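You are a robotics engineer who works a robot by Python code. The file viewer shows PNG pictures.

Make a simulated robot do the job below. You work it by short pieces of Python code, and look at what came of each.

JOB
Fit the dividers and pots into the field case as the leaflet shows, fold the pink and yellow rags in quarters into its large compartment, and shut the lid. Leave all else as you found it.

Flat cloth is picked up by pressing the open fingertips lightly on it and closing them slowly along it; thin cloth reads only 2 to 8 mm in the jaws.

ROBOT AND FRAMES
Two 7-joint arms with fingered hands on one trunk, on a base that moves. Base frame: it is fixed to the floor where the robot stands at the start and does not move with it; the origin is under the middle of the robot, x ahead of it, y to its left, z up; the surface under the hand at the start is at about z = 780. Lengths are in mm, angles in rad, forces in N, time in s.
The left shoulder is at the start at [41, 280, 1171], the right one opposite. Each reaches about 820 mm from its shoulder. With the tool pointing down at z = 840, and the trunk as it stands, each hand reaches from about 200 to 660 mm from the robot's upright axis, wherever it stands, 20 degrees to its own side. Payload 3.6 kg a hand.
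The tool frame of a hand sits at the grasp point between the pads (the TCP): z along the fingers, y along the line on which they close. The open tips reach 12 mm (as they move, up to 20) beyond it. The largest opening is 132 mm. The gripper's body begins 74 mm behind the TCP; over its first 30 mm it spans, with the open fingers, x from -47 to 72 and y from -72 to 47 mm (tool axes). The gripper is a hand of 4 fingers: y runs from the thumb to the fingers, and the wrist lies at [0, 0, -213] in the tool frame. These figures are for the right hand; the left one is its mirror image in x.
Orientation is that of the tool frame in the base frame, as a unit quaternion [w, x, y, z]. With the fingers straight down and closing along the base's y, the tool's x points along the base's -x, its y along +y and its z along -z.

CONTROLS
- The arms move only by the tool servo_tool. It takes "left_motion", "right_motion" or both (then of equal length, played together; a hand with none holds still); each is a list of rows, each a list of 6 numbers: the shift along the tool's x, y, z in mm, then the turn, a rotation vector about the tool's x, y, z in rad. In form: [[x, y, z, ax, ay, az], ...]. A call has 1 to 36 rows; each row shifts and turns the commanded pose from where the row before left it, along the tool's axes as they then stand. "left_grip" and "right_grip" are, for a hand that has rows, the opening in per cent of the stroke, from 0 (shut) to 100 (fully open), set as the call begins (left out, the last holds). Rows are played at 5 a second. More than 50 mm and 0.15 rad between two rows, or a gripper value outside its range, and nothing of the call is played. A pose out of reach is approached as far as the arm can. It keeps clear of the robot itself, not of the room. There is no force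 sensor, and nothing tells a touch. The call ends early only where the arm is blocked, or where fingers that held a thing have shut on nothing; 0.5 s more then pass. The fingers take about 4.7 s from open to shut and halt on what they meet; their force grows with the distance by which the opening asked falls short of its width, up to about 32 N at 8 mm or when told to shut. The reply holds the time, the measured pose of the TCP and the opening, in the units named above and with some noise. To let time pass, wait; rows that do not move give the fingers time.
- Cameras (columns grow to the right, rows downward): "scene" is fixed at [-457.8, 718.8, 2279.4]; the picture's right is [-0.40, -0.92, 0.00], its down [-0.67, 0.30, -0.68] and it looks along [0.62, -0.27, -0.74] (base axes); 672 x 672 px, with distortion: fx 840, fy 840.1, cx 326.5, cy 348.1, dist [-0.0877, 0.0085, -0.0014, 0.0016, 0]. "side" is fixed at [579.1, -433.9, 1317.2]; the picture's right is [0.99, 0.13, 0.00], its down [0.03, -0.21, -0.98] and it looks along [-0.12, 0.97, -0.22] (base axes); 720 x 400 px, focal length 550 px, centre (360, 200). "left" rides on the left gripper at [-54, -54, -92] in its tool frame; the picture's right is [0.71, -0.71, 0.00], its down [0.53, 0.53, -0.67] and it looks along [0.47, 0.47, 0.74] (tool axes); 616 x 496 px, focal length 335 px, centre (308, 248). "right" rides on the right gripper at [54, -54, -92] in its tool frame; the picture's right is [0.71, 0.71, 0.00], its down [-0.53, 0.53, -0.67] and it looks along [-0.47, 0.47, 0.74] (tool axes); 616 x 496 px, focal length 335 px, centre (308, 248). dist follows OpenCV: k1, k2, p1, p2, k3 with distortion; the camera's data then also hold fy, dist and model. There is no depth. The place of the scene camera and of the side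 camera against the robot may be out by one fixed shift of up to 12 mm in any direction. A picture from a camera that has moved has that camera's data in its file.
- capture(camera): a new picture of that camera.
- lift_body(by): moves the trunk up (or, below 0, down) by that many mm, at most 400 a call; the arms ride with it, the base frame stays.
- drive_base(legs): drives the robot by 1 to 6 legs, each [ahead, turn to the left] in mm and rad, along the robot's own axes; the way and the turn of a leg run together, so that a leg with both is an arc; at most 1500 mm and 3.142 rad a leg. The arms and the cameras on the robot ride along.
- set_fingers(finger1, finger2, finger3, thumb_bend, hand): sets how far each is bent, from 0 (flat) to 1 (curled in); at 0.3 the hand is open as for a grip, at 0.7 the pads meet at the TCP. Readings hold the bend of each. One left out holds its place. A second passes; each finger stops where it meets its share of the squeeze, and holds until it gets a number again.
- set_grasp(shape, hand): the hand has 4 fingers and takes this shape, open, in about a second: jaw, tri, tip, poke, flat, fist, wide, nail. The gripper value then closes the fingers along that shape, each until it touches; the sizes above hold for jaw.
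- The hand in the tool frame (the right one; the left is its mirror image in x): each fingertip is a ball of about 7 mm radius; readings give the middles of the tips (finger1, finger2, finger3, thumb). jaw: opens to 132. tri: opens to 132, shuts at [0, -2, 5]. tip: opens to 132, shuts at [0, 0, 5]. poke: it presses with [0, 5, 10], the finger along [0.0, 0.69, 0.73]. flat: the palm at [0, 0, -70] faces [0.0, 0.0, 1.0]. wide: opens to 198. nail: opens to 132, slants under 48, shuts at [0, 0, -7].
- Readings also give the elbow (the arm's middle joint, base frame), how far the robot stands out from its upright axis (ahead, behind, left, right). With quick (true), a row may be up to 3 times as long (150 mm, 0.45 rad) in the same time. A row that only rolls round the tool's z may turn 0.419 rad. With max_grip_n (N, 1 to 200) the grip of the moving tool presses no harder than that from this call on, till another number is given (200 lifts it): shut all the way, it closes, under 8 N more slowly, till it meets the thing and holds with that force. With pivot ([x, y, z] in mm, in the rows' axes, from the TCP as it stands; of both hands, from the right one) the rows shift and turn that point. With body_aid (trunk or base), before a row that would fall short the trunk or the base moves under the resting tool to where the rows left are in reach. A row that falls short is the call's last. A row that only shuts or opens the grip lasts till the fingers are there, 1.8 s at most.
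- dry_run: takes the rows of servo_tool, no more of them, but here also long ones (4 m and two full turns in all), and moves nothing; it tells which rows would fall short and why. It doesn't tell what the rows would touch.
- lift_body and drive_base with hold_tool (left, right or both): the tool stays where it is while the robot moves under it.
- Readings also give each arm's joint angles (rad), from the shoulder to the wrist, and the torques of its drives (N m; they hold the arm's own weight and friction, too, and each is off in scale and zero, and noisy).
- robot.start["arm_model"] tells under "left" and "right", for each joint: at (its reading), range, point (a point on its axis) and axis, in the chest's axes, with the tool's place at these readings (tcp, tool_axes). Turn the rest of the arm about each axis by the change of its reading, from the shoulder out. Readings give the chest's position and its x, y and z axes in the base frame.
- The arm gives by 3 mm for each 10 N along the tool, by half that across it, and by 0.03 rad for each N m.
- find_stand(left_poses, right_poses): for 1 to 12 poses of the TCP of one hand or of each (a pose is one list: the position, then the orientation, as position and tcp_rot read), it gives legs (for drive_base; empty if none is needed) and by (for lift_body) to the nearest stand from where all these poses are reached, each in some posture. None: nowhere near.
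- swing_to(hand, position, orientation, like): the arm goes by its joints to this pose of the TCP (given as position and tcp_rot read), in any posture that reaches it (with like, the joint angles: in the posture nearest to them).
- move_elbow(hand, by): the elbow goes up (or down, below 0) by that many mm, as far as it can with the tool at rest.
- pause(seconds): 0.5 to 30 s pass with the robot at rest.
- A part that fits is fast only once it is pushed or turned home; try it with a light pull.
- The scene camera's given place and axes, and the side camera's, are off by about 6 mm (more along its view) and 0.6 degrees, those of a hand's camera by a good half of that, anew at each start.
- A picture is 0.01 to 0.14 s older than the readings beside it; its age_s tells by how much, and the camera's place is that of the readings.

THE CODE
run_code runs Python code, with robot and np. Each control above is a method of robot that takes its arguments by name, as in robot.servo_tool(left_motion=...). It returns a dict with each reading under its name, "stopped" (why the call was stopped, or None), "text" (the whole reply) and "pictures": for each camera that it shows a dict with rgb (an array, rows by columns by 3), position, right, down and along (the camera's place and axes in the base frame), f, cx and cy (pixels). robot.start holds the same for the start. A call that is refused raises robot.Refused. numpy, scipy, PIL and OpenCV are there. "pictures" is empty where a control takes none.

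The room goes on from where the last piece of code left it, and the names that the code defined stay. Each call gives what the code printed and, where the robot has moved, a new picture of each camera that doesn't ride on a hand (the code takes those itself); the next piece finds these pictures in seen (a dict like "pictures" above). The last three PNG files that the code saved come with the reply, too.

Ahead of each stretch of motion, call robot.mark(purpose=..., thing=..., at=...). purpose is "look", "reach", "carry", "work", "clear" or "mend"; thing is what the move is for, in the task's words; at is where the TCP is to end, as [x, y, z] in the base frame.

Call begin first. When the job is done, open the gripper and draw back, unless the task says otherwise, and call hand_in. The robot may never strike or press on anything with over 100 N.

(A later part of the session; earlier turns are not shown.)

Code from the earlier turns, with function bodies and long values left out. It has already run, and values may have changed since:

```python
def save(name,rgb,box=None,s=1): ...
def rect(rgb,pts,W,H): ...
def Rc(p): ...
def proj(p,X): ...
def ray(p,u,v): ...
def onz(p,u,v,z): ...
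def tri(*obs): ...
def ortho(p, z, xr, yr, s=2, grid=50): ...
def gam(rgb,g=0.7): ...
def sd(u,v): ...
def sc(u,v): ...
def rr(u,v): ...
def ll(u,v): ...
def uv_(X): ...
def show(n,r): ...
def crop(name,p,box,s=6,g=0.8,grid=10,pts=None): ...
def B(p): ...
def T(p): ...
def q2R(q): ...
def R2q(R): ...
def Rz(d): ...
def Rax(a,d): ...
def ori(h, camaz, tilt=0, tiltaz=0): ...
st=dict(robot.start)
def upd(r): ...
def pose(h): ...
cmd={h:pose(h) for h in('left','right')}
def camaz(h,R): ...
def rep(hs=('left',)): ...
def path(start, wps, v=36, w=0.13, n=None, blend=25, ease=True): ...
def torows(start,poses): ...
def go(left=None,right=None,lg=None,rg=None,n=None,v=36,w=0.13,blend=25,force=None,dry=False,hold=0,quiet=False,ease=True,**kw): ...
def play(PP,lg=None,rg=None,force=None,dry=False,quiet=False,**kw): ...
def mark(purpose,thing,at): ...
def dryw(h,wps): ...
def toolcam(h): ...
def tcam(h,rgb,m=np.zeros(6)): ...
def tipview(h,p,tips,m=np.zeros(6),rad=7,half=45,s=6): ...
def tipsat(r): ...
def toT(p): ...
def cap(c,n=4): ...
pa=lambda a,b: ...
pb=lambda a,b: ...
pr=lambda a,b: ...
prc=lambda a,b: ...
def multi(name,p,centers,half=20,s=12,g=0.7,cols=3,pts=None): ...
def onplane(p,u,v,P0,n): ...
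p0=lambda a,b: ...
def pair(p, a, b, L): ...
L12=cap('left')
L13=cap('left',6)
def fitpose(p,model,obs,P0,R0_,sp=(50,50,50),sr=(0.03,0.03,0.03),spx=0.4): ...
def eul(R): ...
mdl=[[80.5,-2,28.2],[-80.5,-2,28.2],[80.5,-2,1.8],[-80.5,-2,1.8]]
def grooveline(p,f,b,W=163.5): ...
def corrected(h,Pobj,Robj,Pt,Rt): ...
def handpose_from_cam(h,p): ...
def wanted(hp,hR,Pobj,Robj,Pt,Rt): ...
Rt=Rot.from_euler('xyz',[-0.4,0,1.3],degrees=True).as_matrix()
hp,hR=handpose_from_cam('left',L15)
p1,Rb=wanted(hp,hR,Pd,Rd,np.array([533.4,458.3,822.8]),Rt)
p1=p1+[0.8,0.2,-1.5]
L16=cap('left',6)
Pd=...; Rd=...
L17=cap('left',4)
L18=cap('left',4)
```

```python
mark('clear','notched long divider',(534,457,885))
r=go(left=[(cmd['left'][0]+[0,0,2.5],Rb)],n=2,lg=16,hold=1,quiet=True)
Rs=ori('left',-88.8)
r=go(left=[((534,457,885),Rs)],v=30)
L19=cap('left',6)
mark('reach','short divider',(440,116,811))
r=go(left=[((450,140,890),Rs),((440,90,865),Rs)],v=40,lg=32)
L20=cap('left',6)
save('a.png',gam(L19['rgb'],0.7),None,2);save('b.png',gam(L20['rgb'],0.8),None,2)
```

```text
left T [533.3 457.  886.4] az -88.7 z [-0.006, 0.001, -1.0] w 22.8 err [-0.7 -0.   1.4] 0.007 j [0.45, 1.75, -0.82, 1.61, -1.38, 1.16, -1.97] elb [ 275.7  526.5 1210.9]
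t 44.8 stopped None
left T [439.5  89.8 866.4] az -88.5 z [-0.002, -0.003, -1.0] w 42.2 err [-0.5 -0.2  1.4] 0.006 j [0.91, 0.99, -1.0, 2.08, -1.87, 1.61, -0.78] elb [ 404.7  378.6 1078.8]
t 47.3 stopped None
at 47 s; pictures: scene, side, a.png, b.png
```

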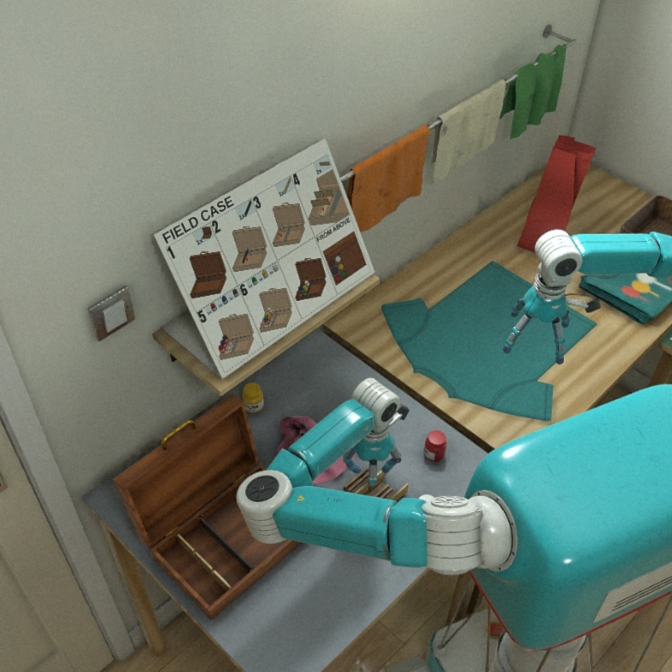

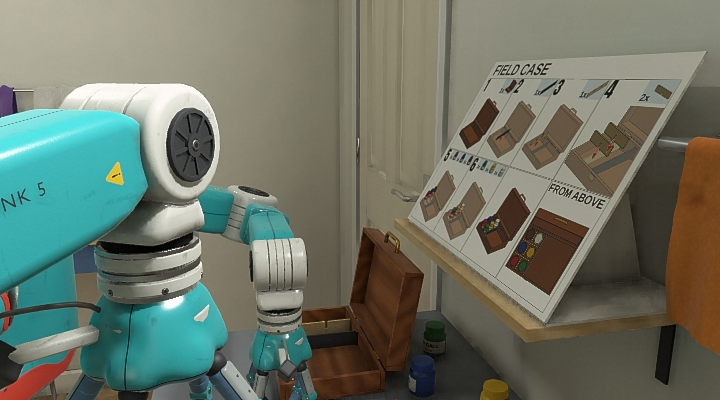

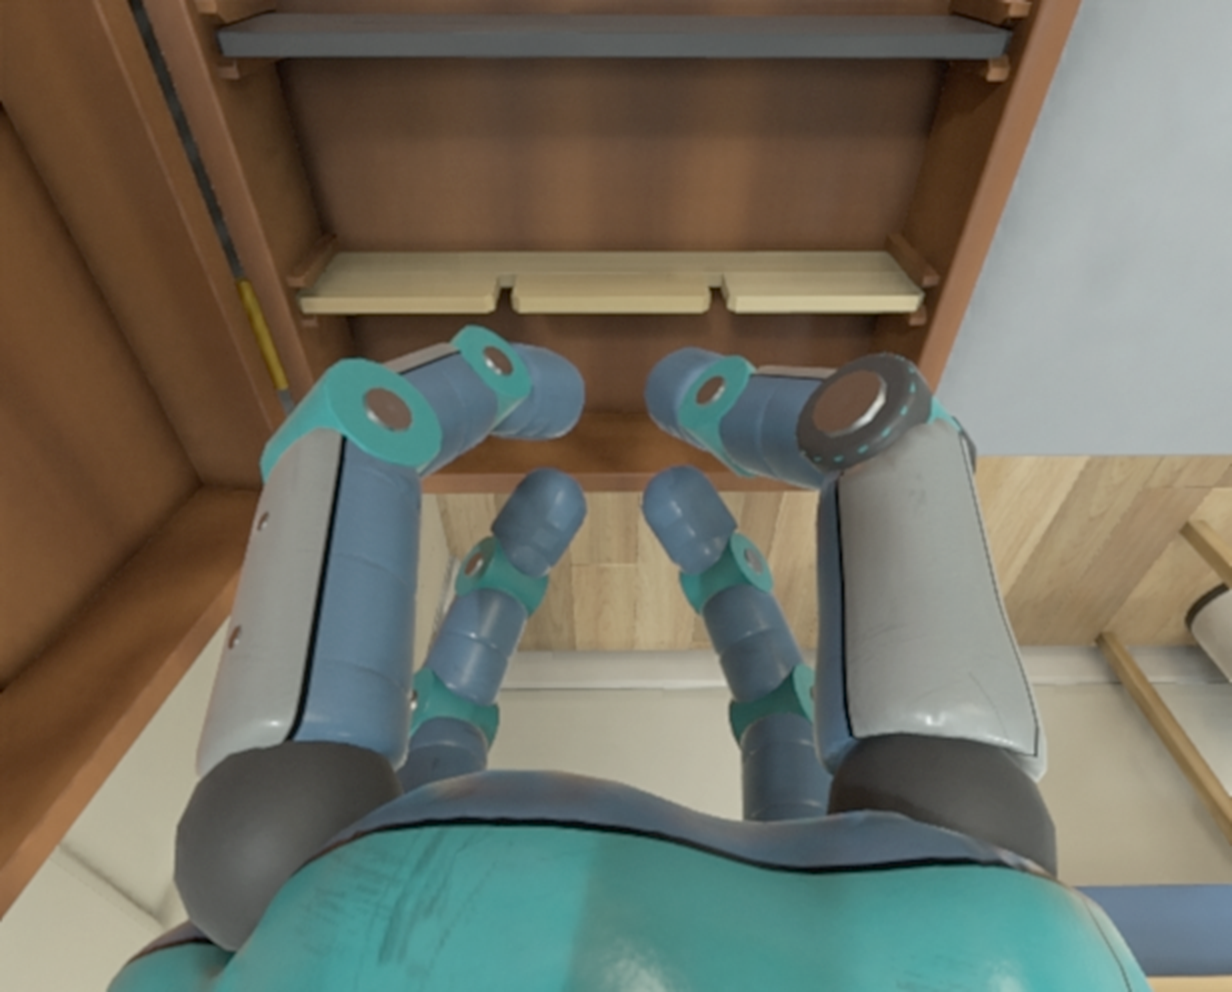

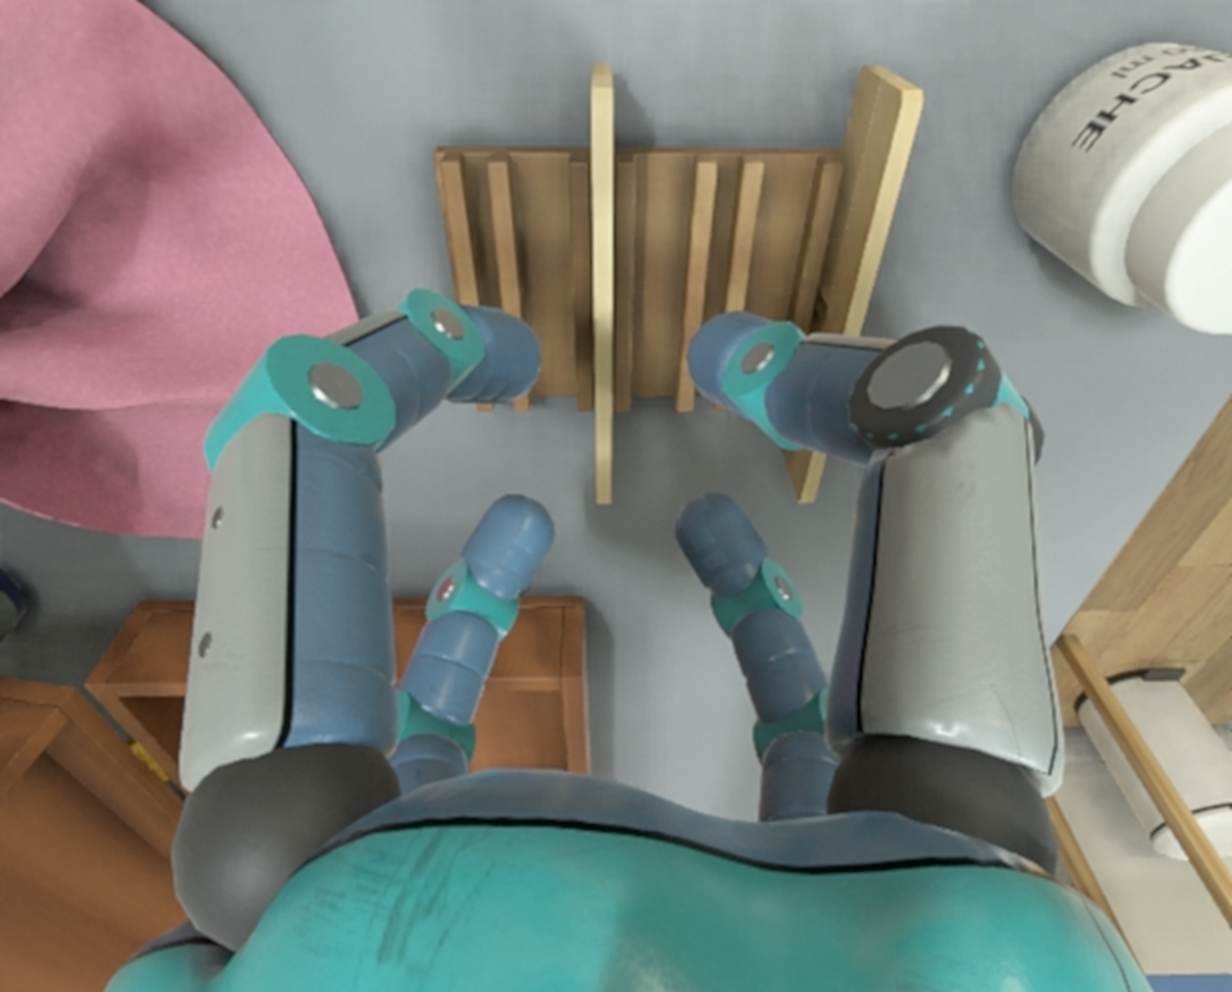

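```python
multi('a.png',L20,[(301,42),(302,243),(445,45),(405,240)],half=20,s=12,g=1.0,cols=2)
multi('b.png',L19,[(252,146),(358,146),(155,146),(458,146),(300,22),(308,238)],half=20,s=12,g=0.9,cols=3)
```

```text
tile origin 281 22
tile origin 282 223
tile origin 425 25
tile origin 385 220
tile origin 232 126
tile origin 338 126
tile origin 135 126
tile origin 438 126
tile origin 280 2
tile origin 288 218
at 47 s; pictures: a.png, b.png
```

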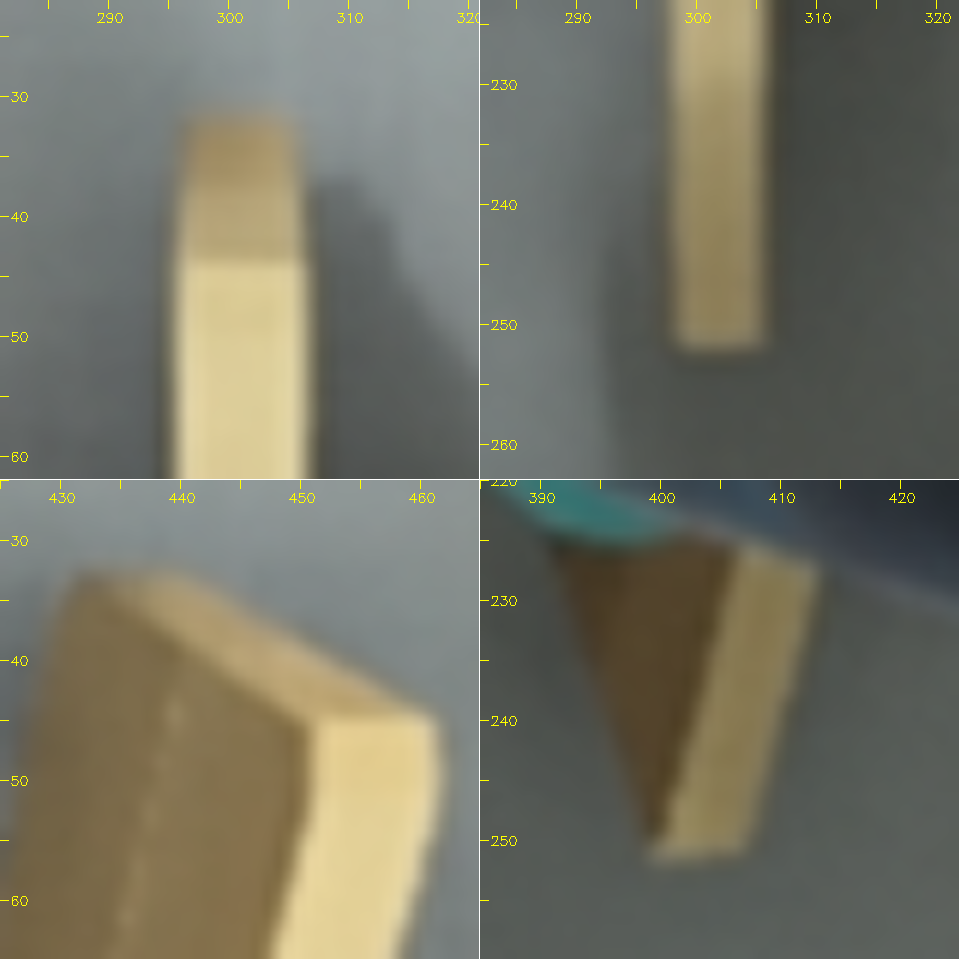

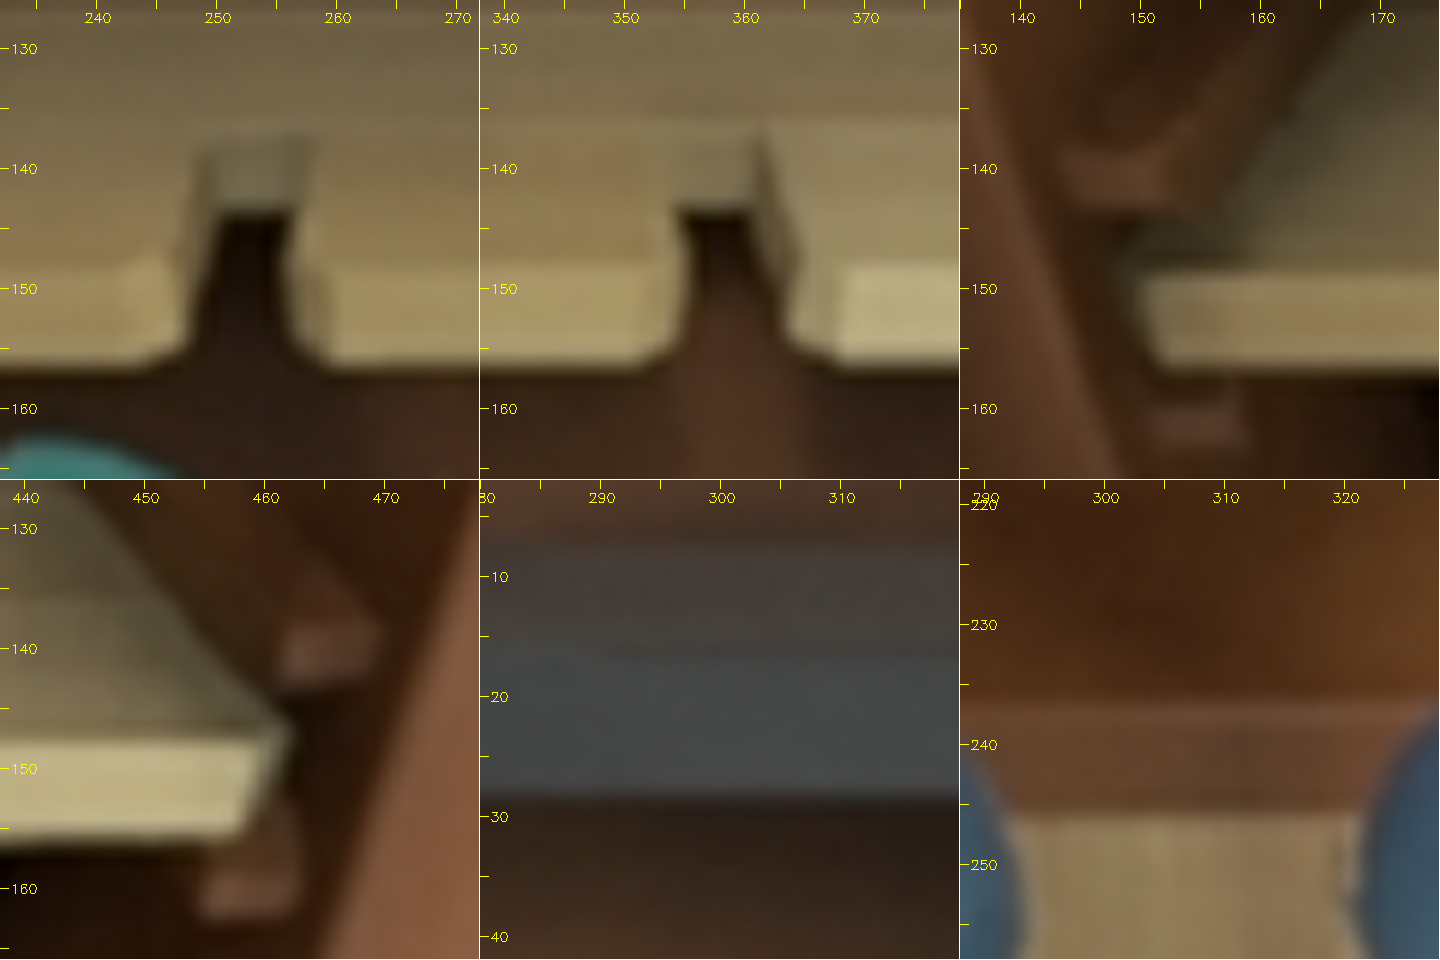

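```python
a,b=pair(L19,(148,146.5),(462.5,146.7),161); print(a,b); zt=(a[2]+b[2])/2+1.6
print('ztop',zt)
for n,q in[('rear notch',(252.2,152.4)),('front notch',(359.8,152.1)),('black far',(300,28.3)),('black near',(300,16.7))]: print(n,onz(L19,*q,zt))
print('left wall',onz(L19,308,236.7,zt+4.5),onz(L19,308,245.8,zt+4.5),handpose_from_cam('left',L19)[0])
for z in(812,813,814,815):
    n_=onz(L20,301,44,z-1.6); f_=onz(L20,302,252,z); print(z,n_,f_,f_[1]+1.5-n_[1],onz(L20,301,31.8,z-28.2))
print(handpose_from_cam('left',L20)[0],L20['position'])
for z in(813,): print('s2',onz(L20,456,44.7,z-1.6),onz(L20,403,251.3,z),onz(L20,435,32.6,z-28.2))
a,b=pair(L12,(129.8,166),(494,165.2),106.5);print(a,b)
a,b=pair(L12,(78,247),(540,241.5),161);print(a,b)
```

```text
[615.5 457.8 815.9] [454.6 454.4 817. ]
ztop 818.0542661720859
rear notch [562.2 459.  818.1]
front notch [507.  457.8 818.1]
black far [538.  404.7 818.1]
black near [538.  400.8 818.1]
left wall [532.5 511.2 822.6] [532.3 518.6 822.6] [534.1 456.1 886.6]
812 [444.   40.7 810.4] [442.1 147.9 812. ] 108.71050768579866 [444.3  40.9 783.8]
813 [444.   40.5 811.4] [442.1 147.  813. ] 107.97915995653483 [444.3  40.8 784.8]
814 [444.   40.3 812.4] [442.1 146.1 814. ] 107.24781222727101 [444.3  40.6 785.8]
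815 [444.   40.1 813.4] [442.1 145.2 815. ] 106.51646449800718 [444.3  40.5 786.8]
[440.2  89.  866.7] [442.5  13.1 959. ]
s2 [384.6  39.2 811.4] [382.5 145.1 813. ] [384.9  39.6 784.8]
[439.8 144.6 811.8] [442.   38.1 811.5]
[409.2 172.1 813.9] [413.6  11.2 812.4]
at 47 s; pictures: none, as the robot has not moved
```

```python
Rg=ori('left',-89.2)
tg=cmd['left'][0]+[1.5,26.1,0]; tg[2]=810
r=go(left=[(tg+[0,0,22],Rg),(tg,Rg)],v=20,blend=8,lg=20)
L21=cap('left')
r=go(left=[cmd['left']],lg=0,force=25,hold=1)
print(st['left_fingertips'])
L22=cap('left'); save('a.png',gam(L21['rgb'],0.8),None,2);save('b.png',gam(L22['rgb'],0.8),None,2)
```

```text
left T [440.8 116.7 811.7] az -89.0 z [-0.003, -0.001, -1.0] w 25.6 err [-0.7  0.6  1.7] 0.004 j [0.8, 1.02, -1.05, 2.04, -1.98, 1.49, -0.86] elb [ 387.1  399.9 1060.9]
t 48.7 stopped None
left T [440.9 116.6 811.9] az -89.0 z [-0.003, -0.001, -1.0] w 6.8 err [-0.6  0.5  1.9] 0.004 j [0.8, 1.02, -1.05, 2.04, -1.98, 1.49, -0.86] elb [ 387.1  399.9 1060.9]
t 50.2 stopped None
[[-8.3, -0.6, 4.1], [0.4, 9.0, 4.2], [7.5, 0.1, 5.5], [-0.3, -7.2, 3.6]]
at 50 s; pictures: scene, side, a.png, b.png
```

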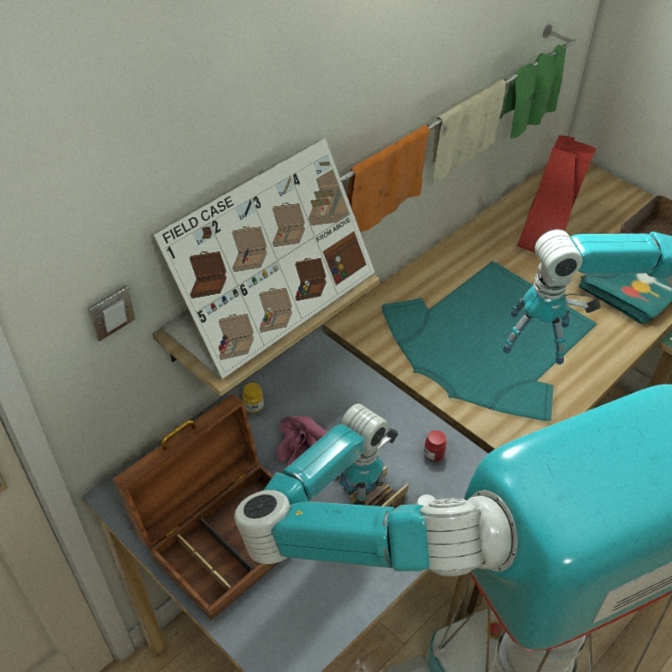

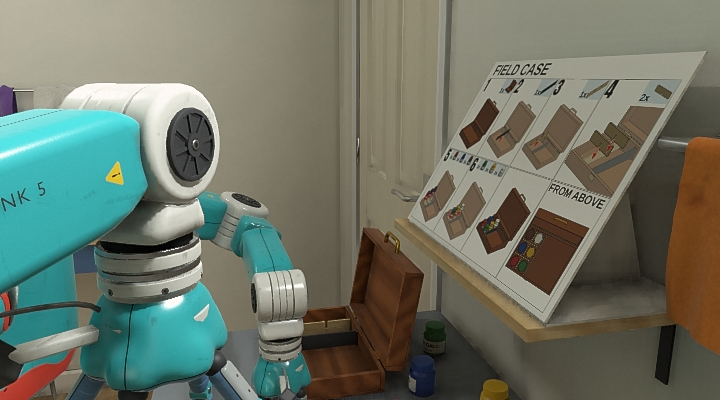

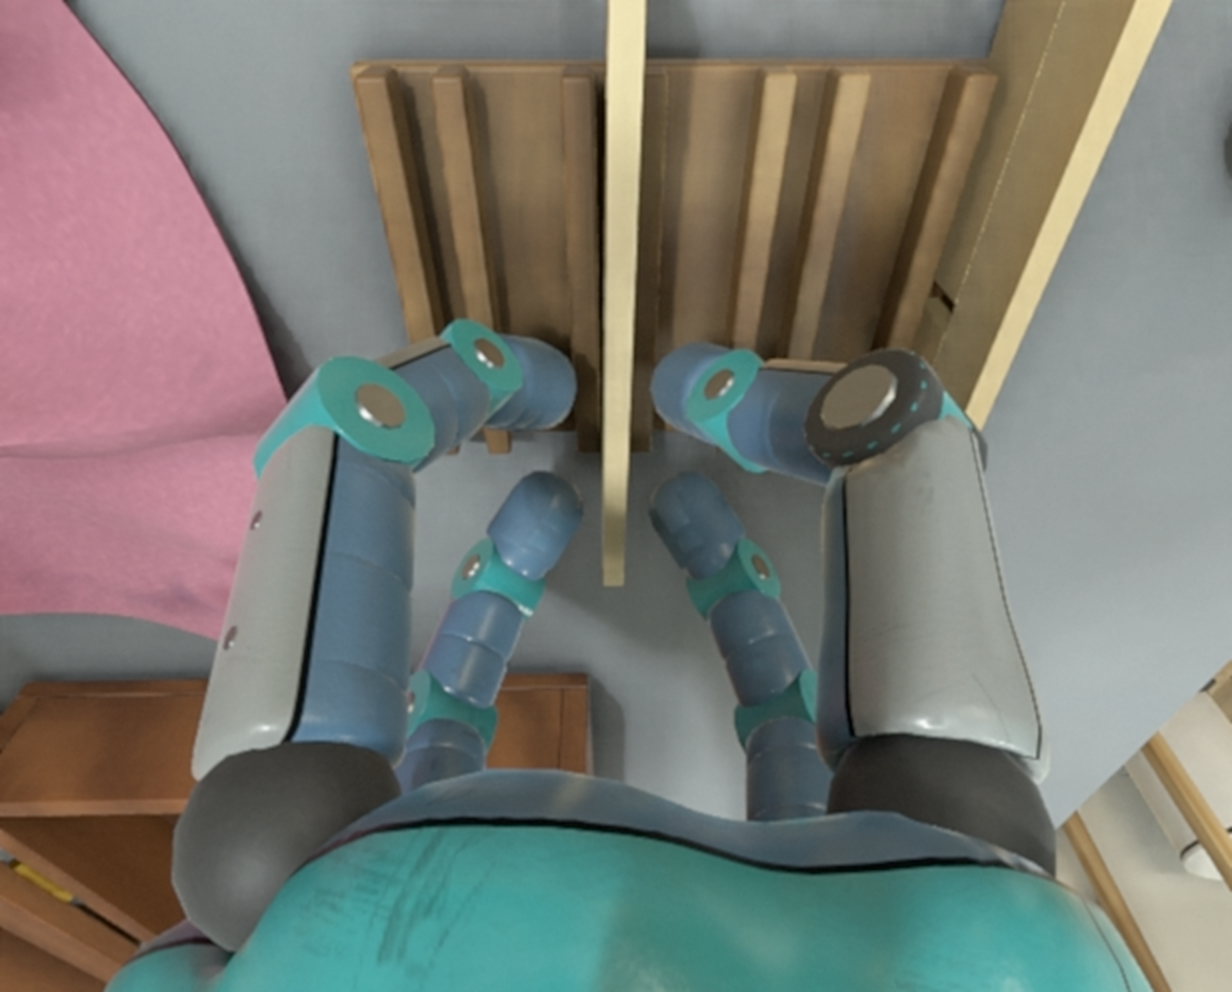

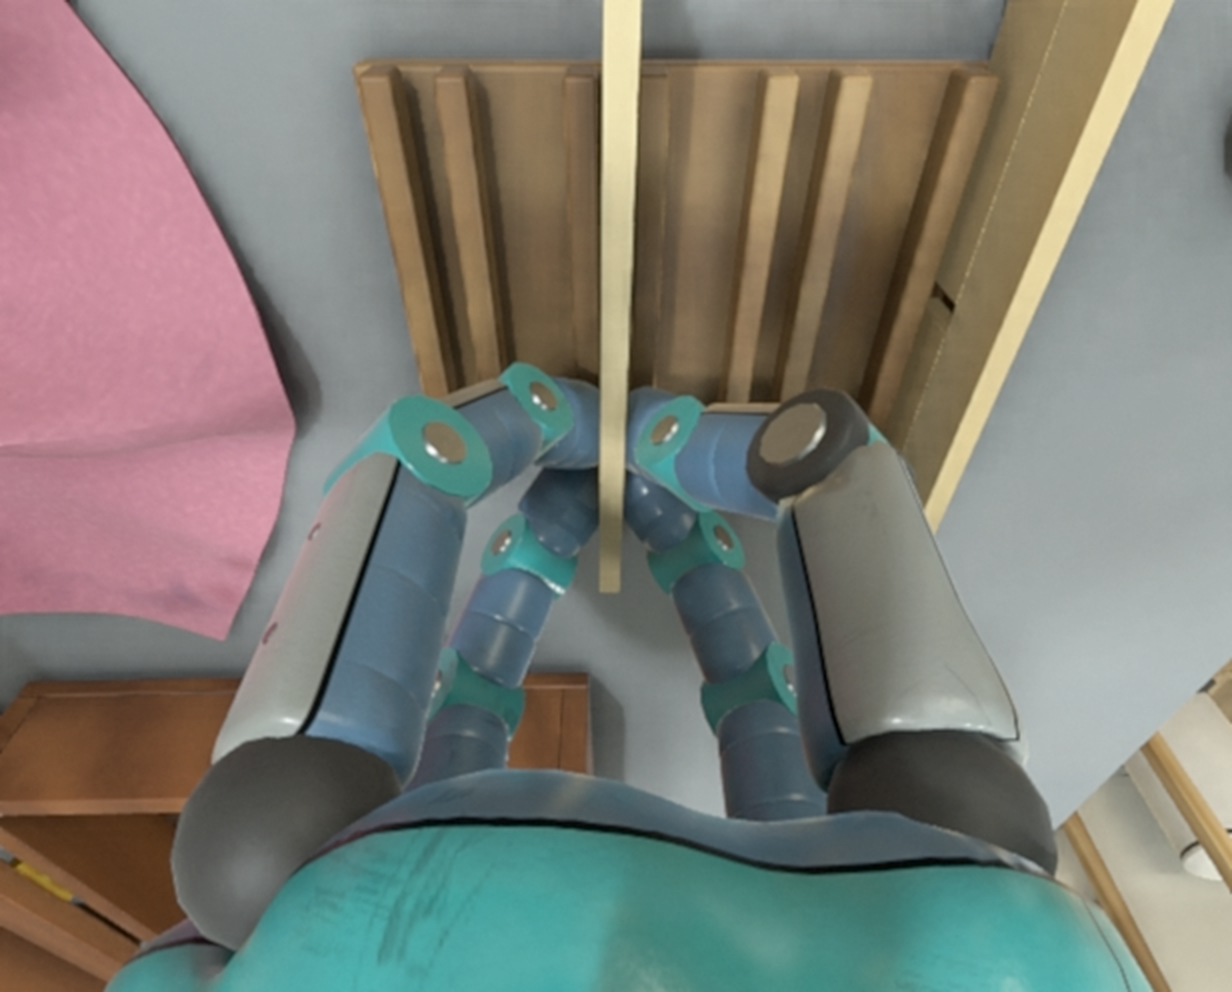

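```python
def edges_row(p,row,x0,x1,ch=None):
    a=p['rgb'][row-2:row+3,x0:x1].astype(float); a=a.mean((0,2)) if ch is None else a[...,ch].mean(0)
    g=np.diff(a); out=[]
    for sg in(1,-1):
        i=np.argmax(sg*g); lo=max(i-2,0); w=np.clip(sg*g[lo:i+3],0,None); out.append(x0+1+np.sum(w*np.arange(lo,lo+len(w)))/w.sum())
    return out
for p in(L21,L22):
    print([ (row,np.round(edges_row(p,row,290,335),2).tolist()) for row in(5,20,60,100,140,180,250,285)])
print(L21['position'],L22['position'],tri((L20,302,252),(L21,306.7,292.8)),onz(L21,306.7,292.8,814))
rel=L21['position']-np.array([443.05,93.7,0])
camt=np.array([562.2,459.0-1.0,0])+Rz(0.2)@rel; d=camt-L21['position']; d[2]=0
tg=cmd['left'][0]+d; tg[2]=851.5; print(tg)
mark('carry','short divider',(tg[0],tg[1],812))
Rb=ori('left',-89.0)
r=go(left=[((441.5,116,880),Rg),((tg[0]-12,tg[1]-20,885),Rb),(tg,Rb)],v=34)
L23=cap('left',6)
save('a.png',gam(L23['rgb'],0.7),None,2.4)
```

```text
[(5, [304.45, 322.69]), (20, [303.94, 322.35]), (60, [303.27, 320.73]), (100, [302.89, 319.27]), (140, [302.37, 317.69]), (180, [302.23, 316.21]), (250, [301.8, 313.23]), (285, [301.71, 312.0])]
[(5, [301.74, 320.52]), (20, [301.55, 320.19]), (60, [301.14, 318.46]), (100, [300.73, 317.17]), (140, [300.69, 315.7]), (180, [300.59, 314.33]), (250, [299.88, 311.34]), (285, [299.84, 310.09])]
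[443.2  39.7 904.1] [443.3  39.7 904.3] (array([441.8, 148.7, 811.1]), [0.2, 0.2]) [441.7 145.3 814. ]
[560.8 480.4 851.5]
left T [559.6 480.9 852.8] az -89.2 z [0.001, 0.002, -1.0] w 6.8 err [-1.2  0.5  1.3] 0.005 j [0.47, 1.62, -0.84, 1.4, -1.42, 1.18, -2.09] elb [ 292.5  520.3 1174. ]
t 53.8 stopped None
at 54 s; pictures: scene, side, a.png
```

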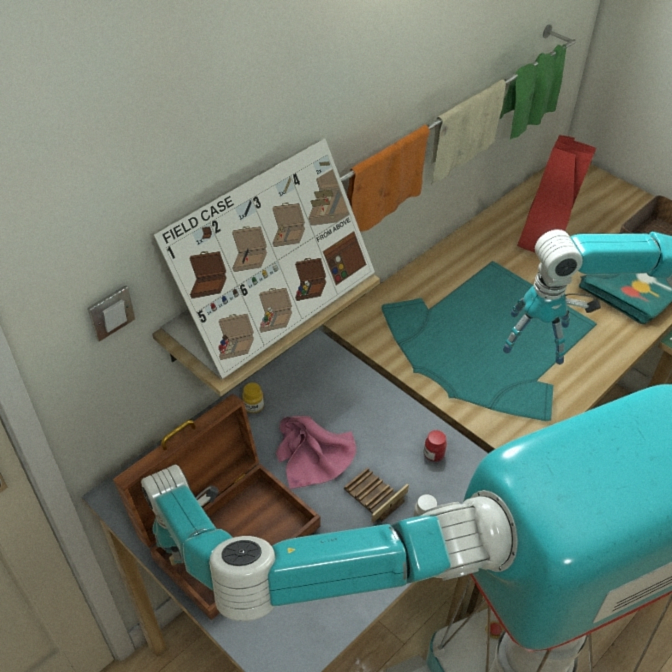

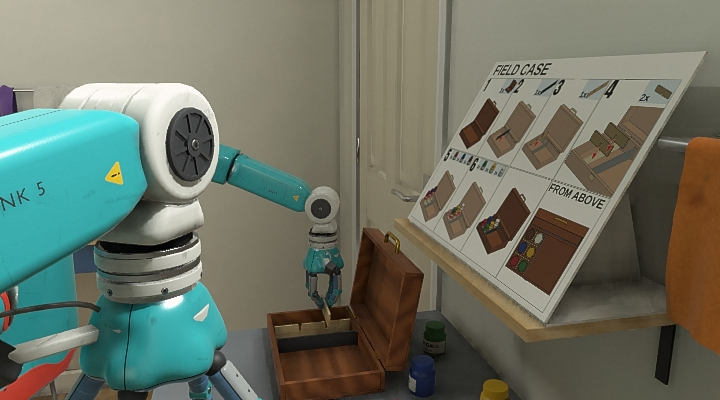

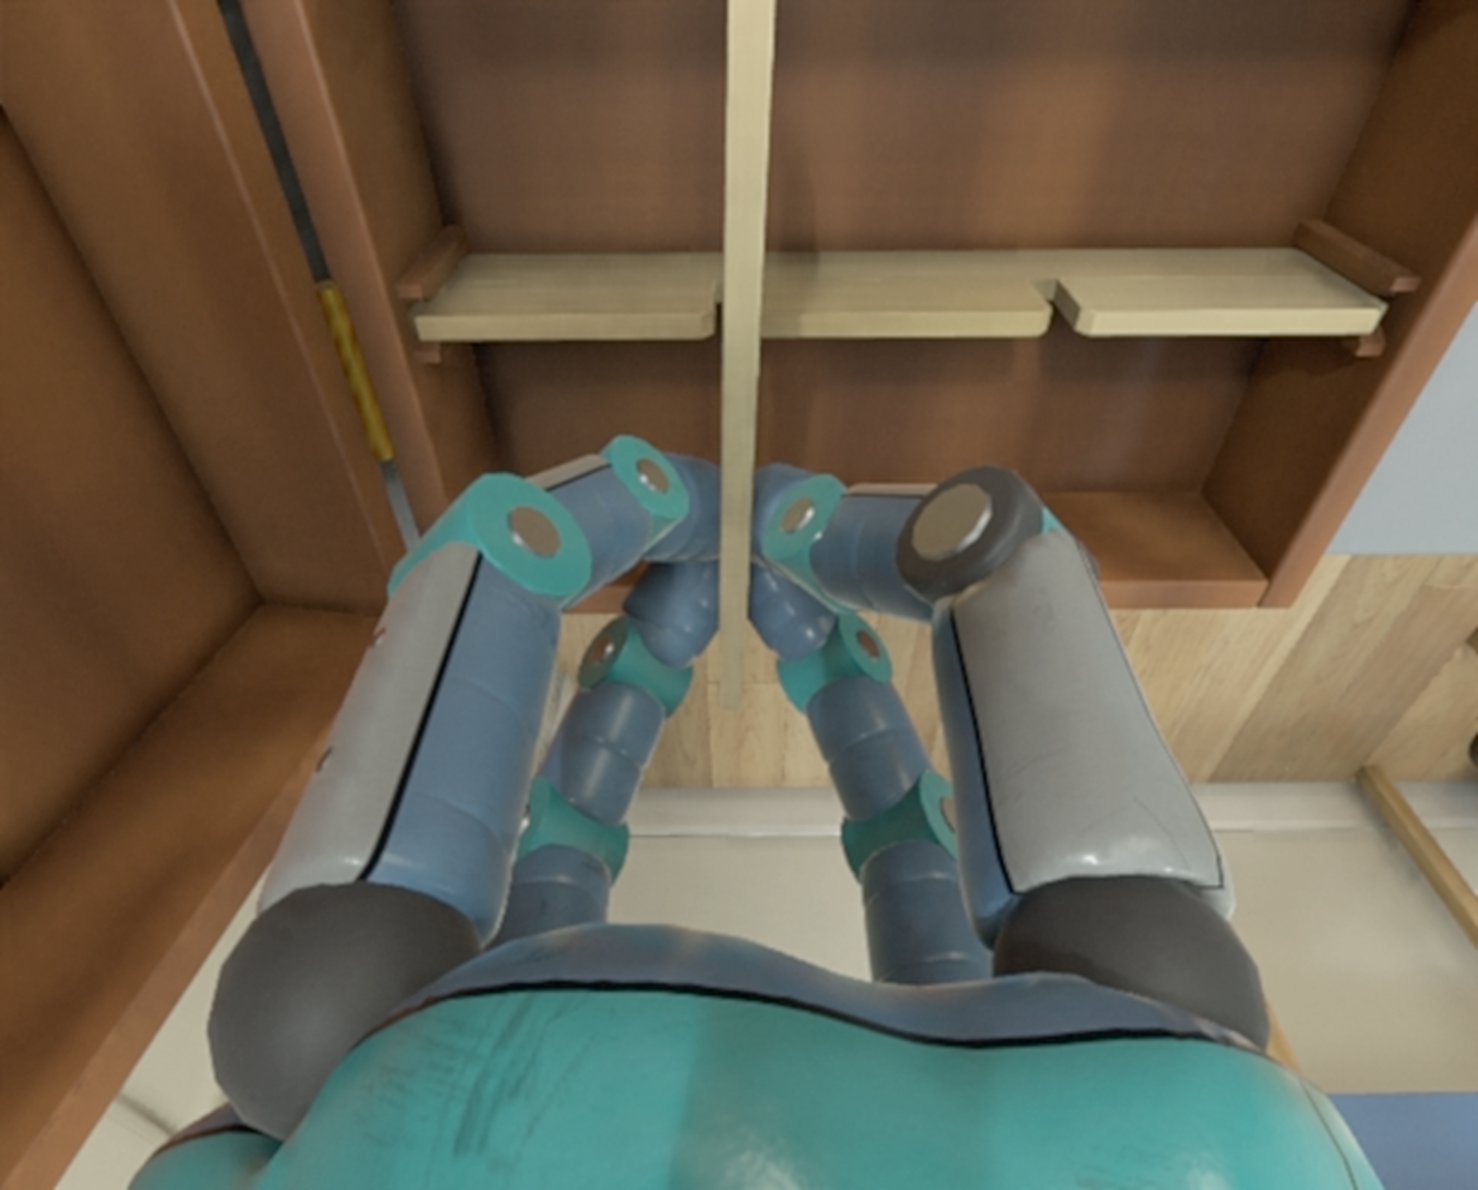

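```python
multi('b.png',L23,[(308,130),(440,130),(178,130),(570,130),(305,290),(520,245)],half=20,s=12,g=0.9,cols=3)
def shortline(p,dz,rows=(5,20,60,90,160,180)):
    X=[]
    for row in rows:
        e=edges_row(p,row,288,335); X.append(onz(p,np.mean(e),row+0.5,p['position'][2]-dz))
    X=np.array(X); k=np.polyfit(X[:,1],X[:,0],1); print('res',np.round(X[:,0]-np.polyval(k,X[:,1]),2).tolist())
    return k,np.degrees(np.arctan(-k[0]))
k,yw=shortline(L23,88.6); print('yaw',yw,'u at 459',np.polyval(k,459),L23['position'],np.round(L23['along'],4).tolist(),np.round(L21['along'],4).tolist(),np.round(L23['right'],4).tolist())
```

```text
tile origin 288 110
tile origin 420 110
tile origin 158 110
tile origin 550 110
tile origin 285 270
tile origin 500 225
res [0.01, -0.01, -0.0, -0.0, 0.03, -0.02]
yaw -0.8166708396579493 u at 459 560.862394548249 [561.4 403.6 944.9] [-0.0085, 0.6697, -0.7426] [-0.0137, 0.668, -0.7442] [-0.9999, -0.0133, -0.0006]
at 54 s; pictures: b.png
```

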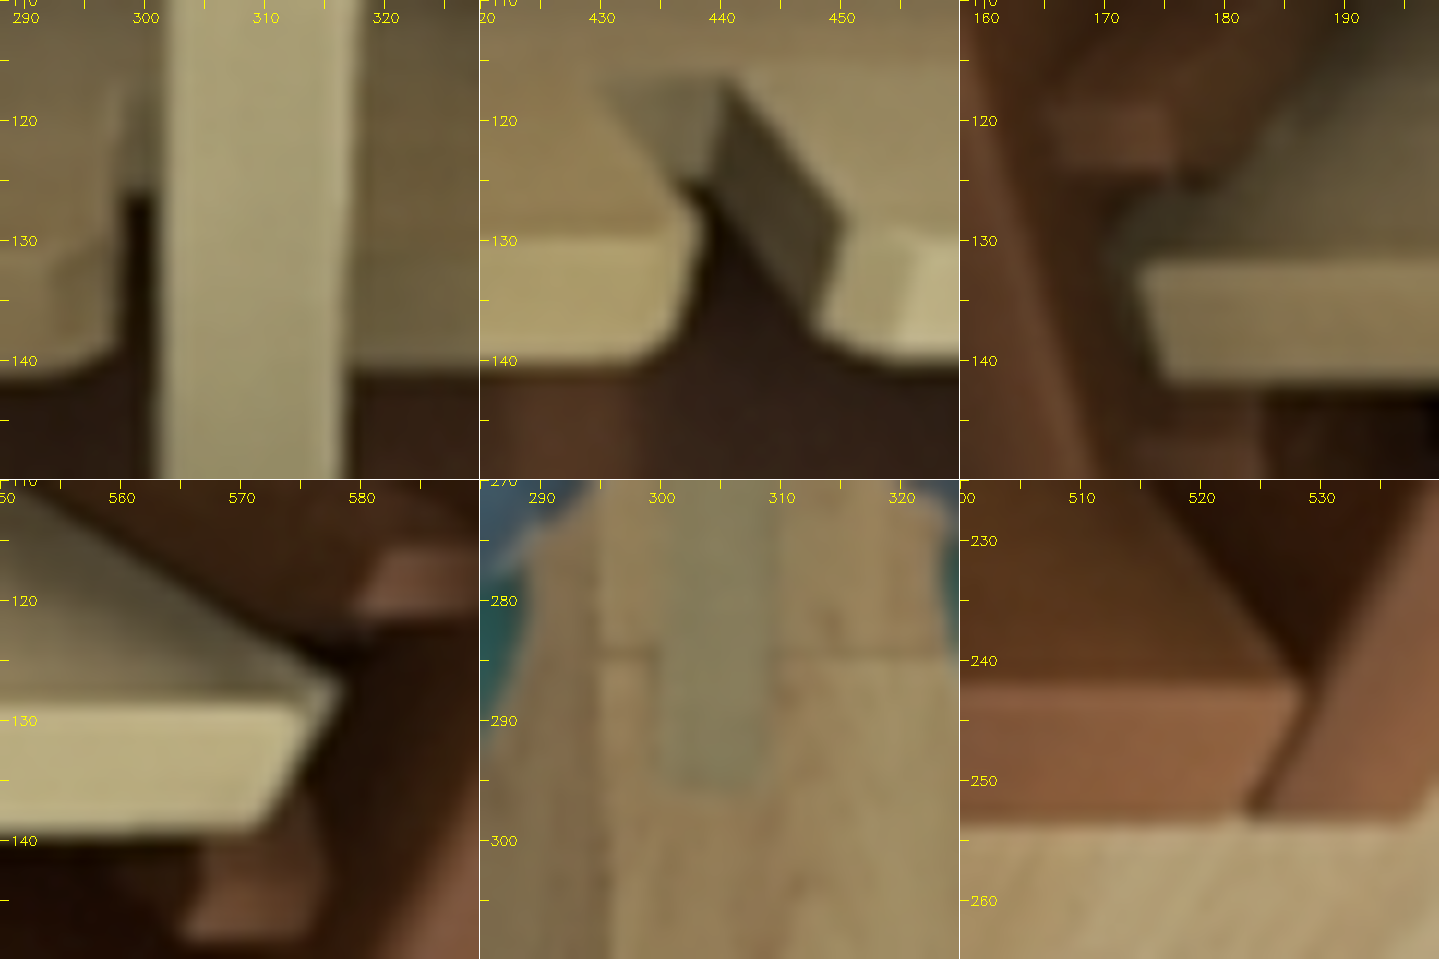

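```python
a,b=pair(L23,(170.2,129.5),(578.7,127),161); zt=(a[2]+b[2])/2+1.6; print(a,b,zt)
A,Bq=onz(L23,180,136.7,zt),onz(L23,570,133.9,zt); ylong=np.degrees(np.arctan2(A[1]-Bq[1],A[0]-Bq[0])); print('long yaw',ylong)
N=onz(L23,303.5,135.9,zt); print('notch',N,'front notch',onz(L23,443.3,134.9,zt),'wall',onz(L23,500,242,zt+4.3),onz(L23,500,253.5,zt+4.3))
C=np.array([np.polyval(k,L23['position'][1]+54.3),L23['position'][1]+54.3,0]); print(C)
dR=Rz(ylong-yw); tgt=np.array([N[0],N[1]-0.9,0])
p1=tgt+dR@(cmd['left'][0]-C); Rb=dR@cmd['left'][1]; print(p1)
mark('work','short divider',(p1[0],p1[1],812))
r=go(left=[(p1+[0,0,-2],Rb)],n=2,quiet=True)
r=go(left=[(p1+[0,0,-7.5],Rb),(p1+[0,0.9,-8.5],Rb),(p1+[0,0.9,-17],Rb)],v=4,blend=0)
L24=cap('left',4)
save('a.png',gam(L24['rgb'],0.7),None,2)
multi('b.png',L24,[(308,150),(305,290)],half=30,s=10,g=0.9,cols=2)
print(shortline(L24,88.6),L24['position'])
```

```text
[615.1 458.1 815.5] [454.1 455.3 814.8] 816.7675751653863
long yaw 1.2044264842899177
notch [562.5 459.5 816.8] front notch [507.4 458.3 816.8] wall [466.1 510.  821.1] [463.1 517.7 821.1]
[560.8 457.9   0. ]
[561.7 481.1 851.5]
left T [561.  481.9 836.8] az -87.0 z [-0.002, 0.001, -1.0] w 6.7 err [-0.7 -0.1  2.3] 0.002 j [0.47, 1.58, -0.85, 1.37, -1.44, 1.16, -2.06] elb [ 295.9  517.9 1164. ]
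t 55.7 stopped None
tile origin 278 120
tile origin 275 260
res [-0.01, -0.0, 0.01, 0.01, 0.0, -0.01]
(array([ -0., 574.]), np.float64(1.382583485249217)) [565.6 404.7 928.8]
at 56 s; pictures: scene, side, a.png, b.png
```

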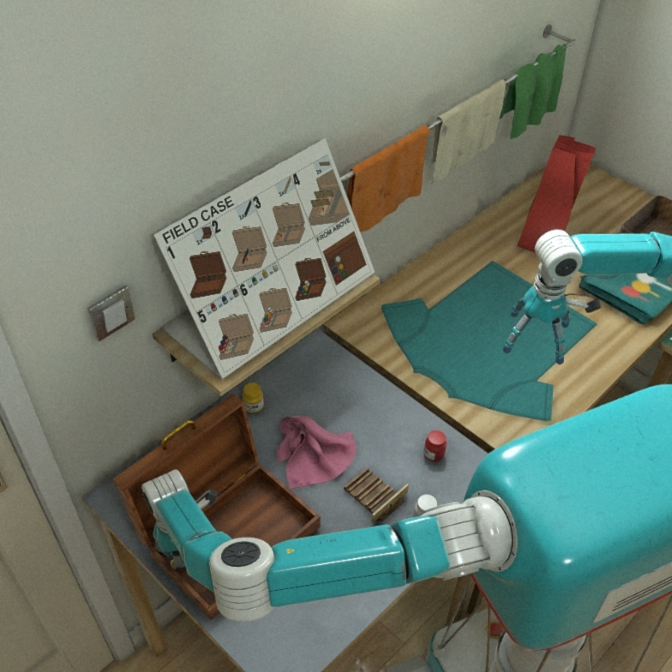

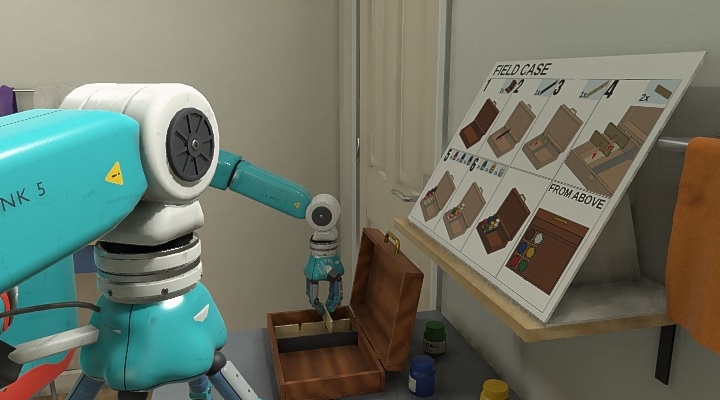

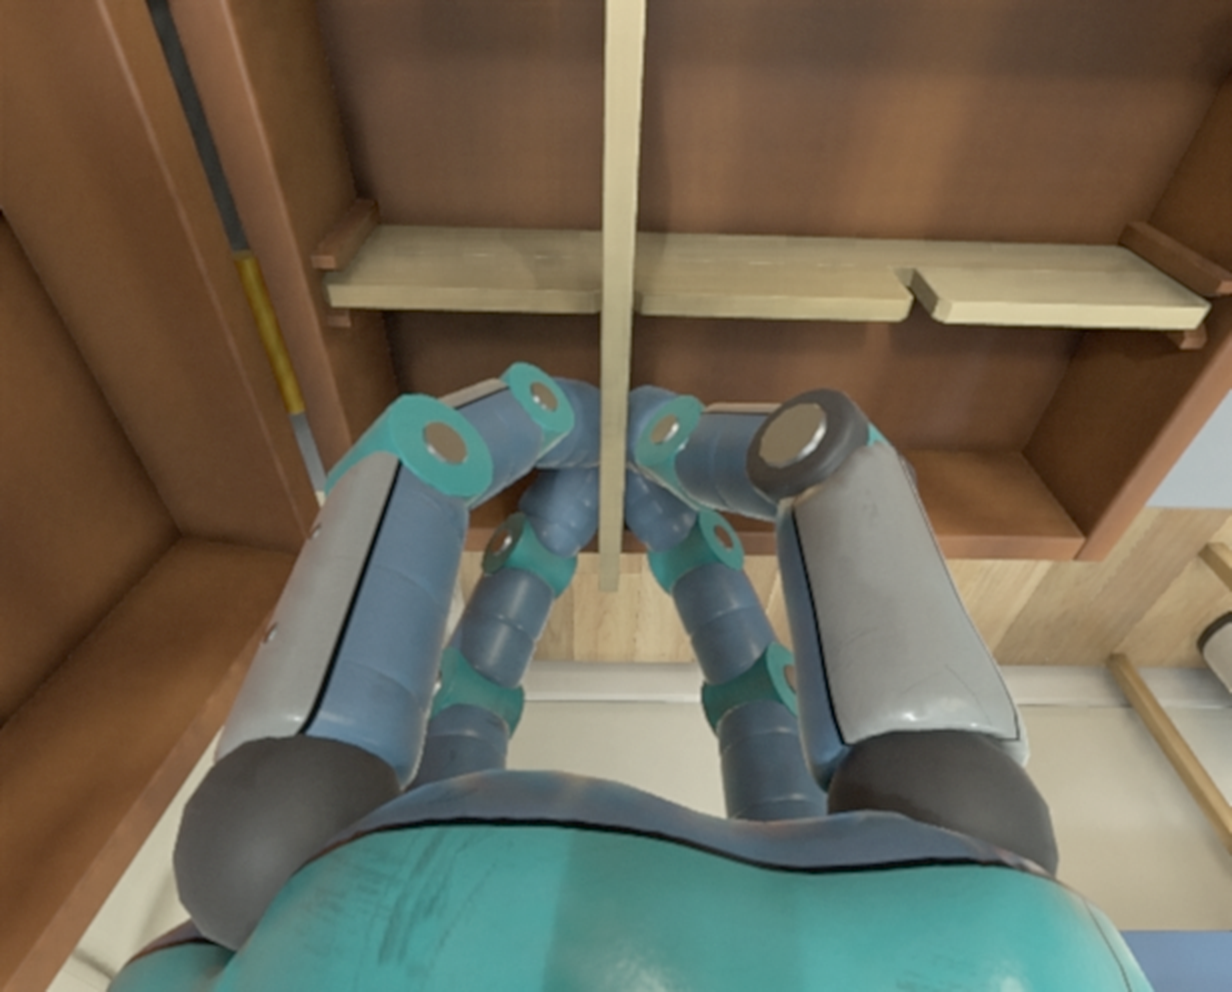

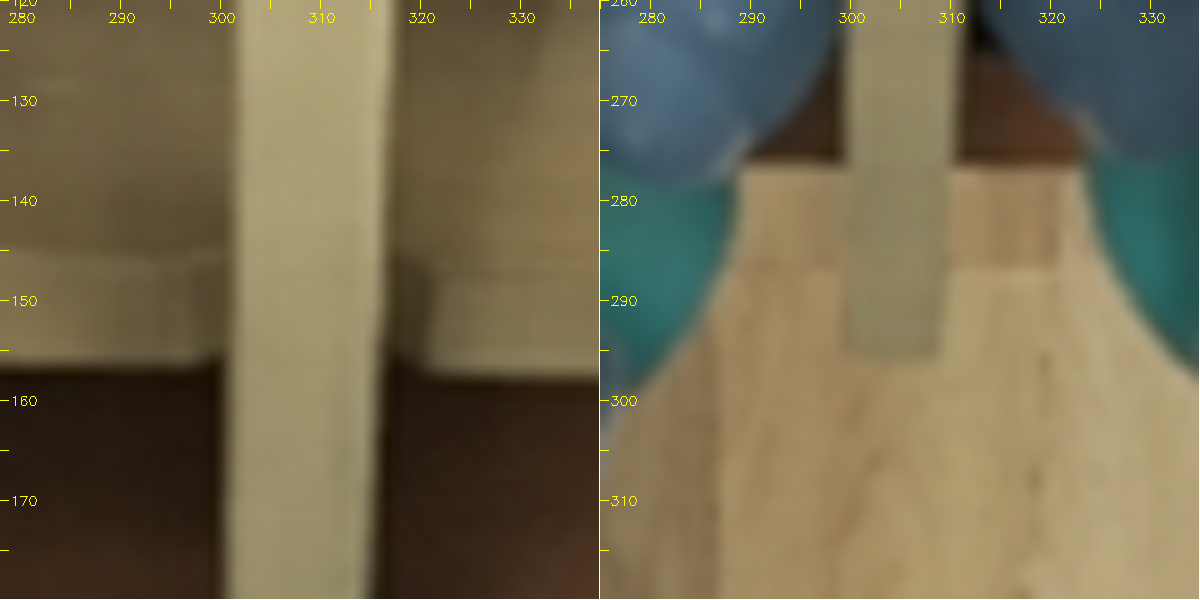

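```python
print(st['left_joint torques'])
r=go(left=[(cmd['left'][0]+[0,0,-14],Rb)],v=5,blend=0)
print(st['left_joint torques'])
L25=cap('left',4)
multi('b.png',L25,[(308,165),(305,290)],half=30,s=10,g=0.9,cols=2)
print([ (row,np.round(edges_row(L25,row,290,335),2).tolist()) for row in(5,20,60,100)])
```

```text
[5.83, 12.97, 3.7, -1.24, -0.35, 0.03, 0.03]
left T [560.6 481.8 822.9] az -87.0 z [-0.001, 0.003, -1.0] w 6.7 err [-1.1 -0.1  2.4] 0.003 j [0.46, 1.55, -0.86, 1.35, -1.46, 1.14, -2.06] elb [ 298.5  516.1 1154.9]
t 56.8 stopped None
[5.56, 13.48, 3.56, -1.0, -0.38, 0.04, 0.09]
tile origin 278 135
tile origin 275 260
[(5, [303.25, 322.61]), (20, [303.08, 321.92]), (60, [302.56, 320.12]), (100, [301.96, 318.51])]
at 57 s; pictures: scene, side, b.png
```

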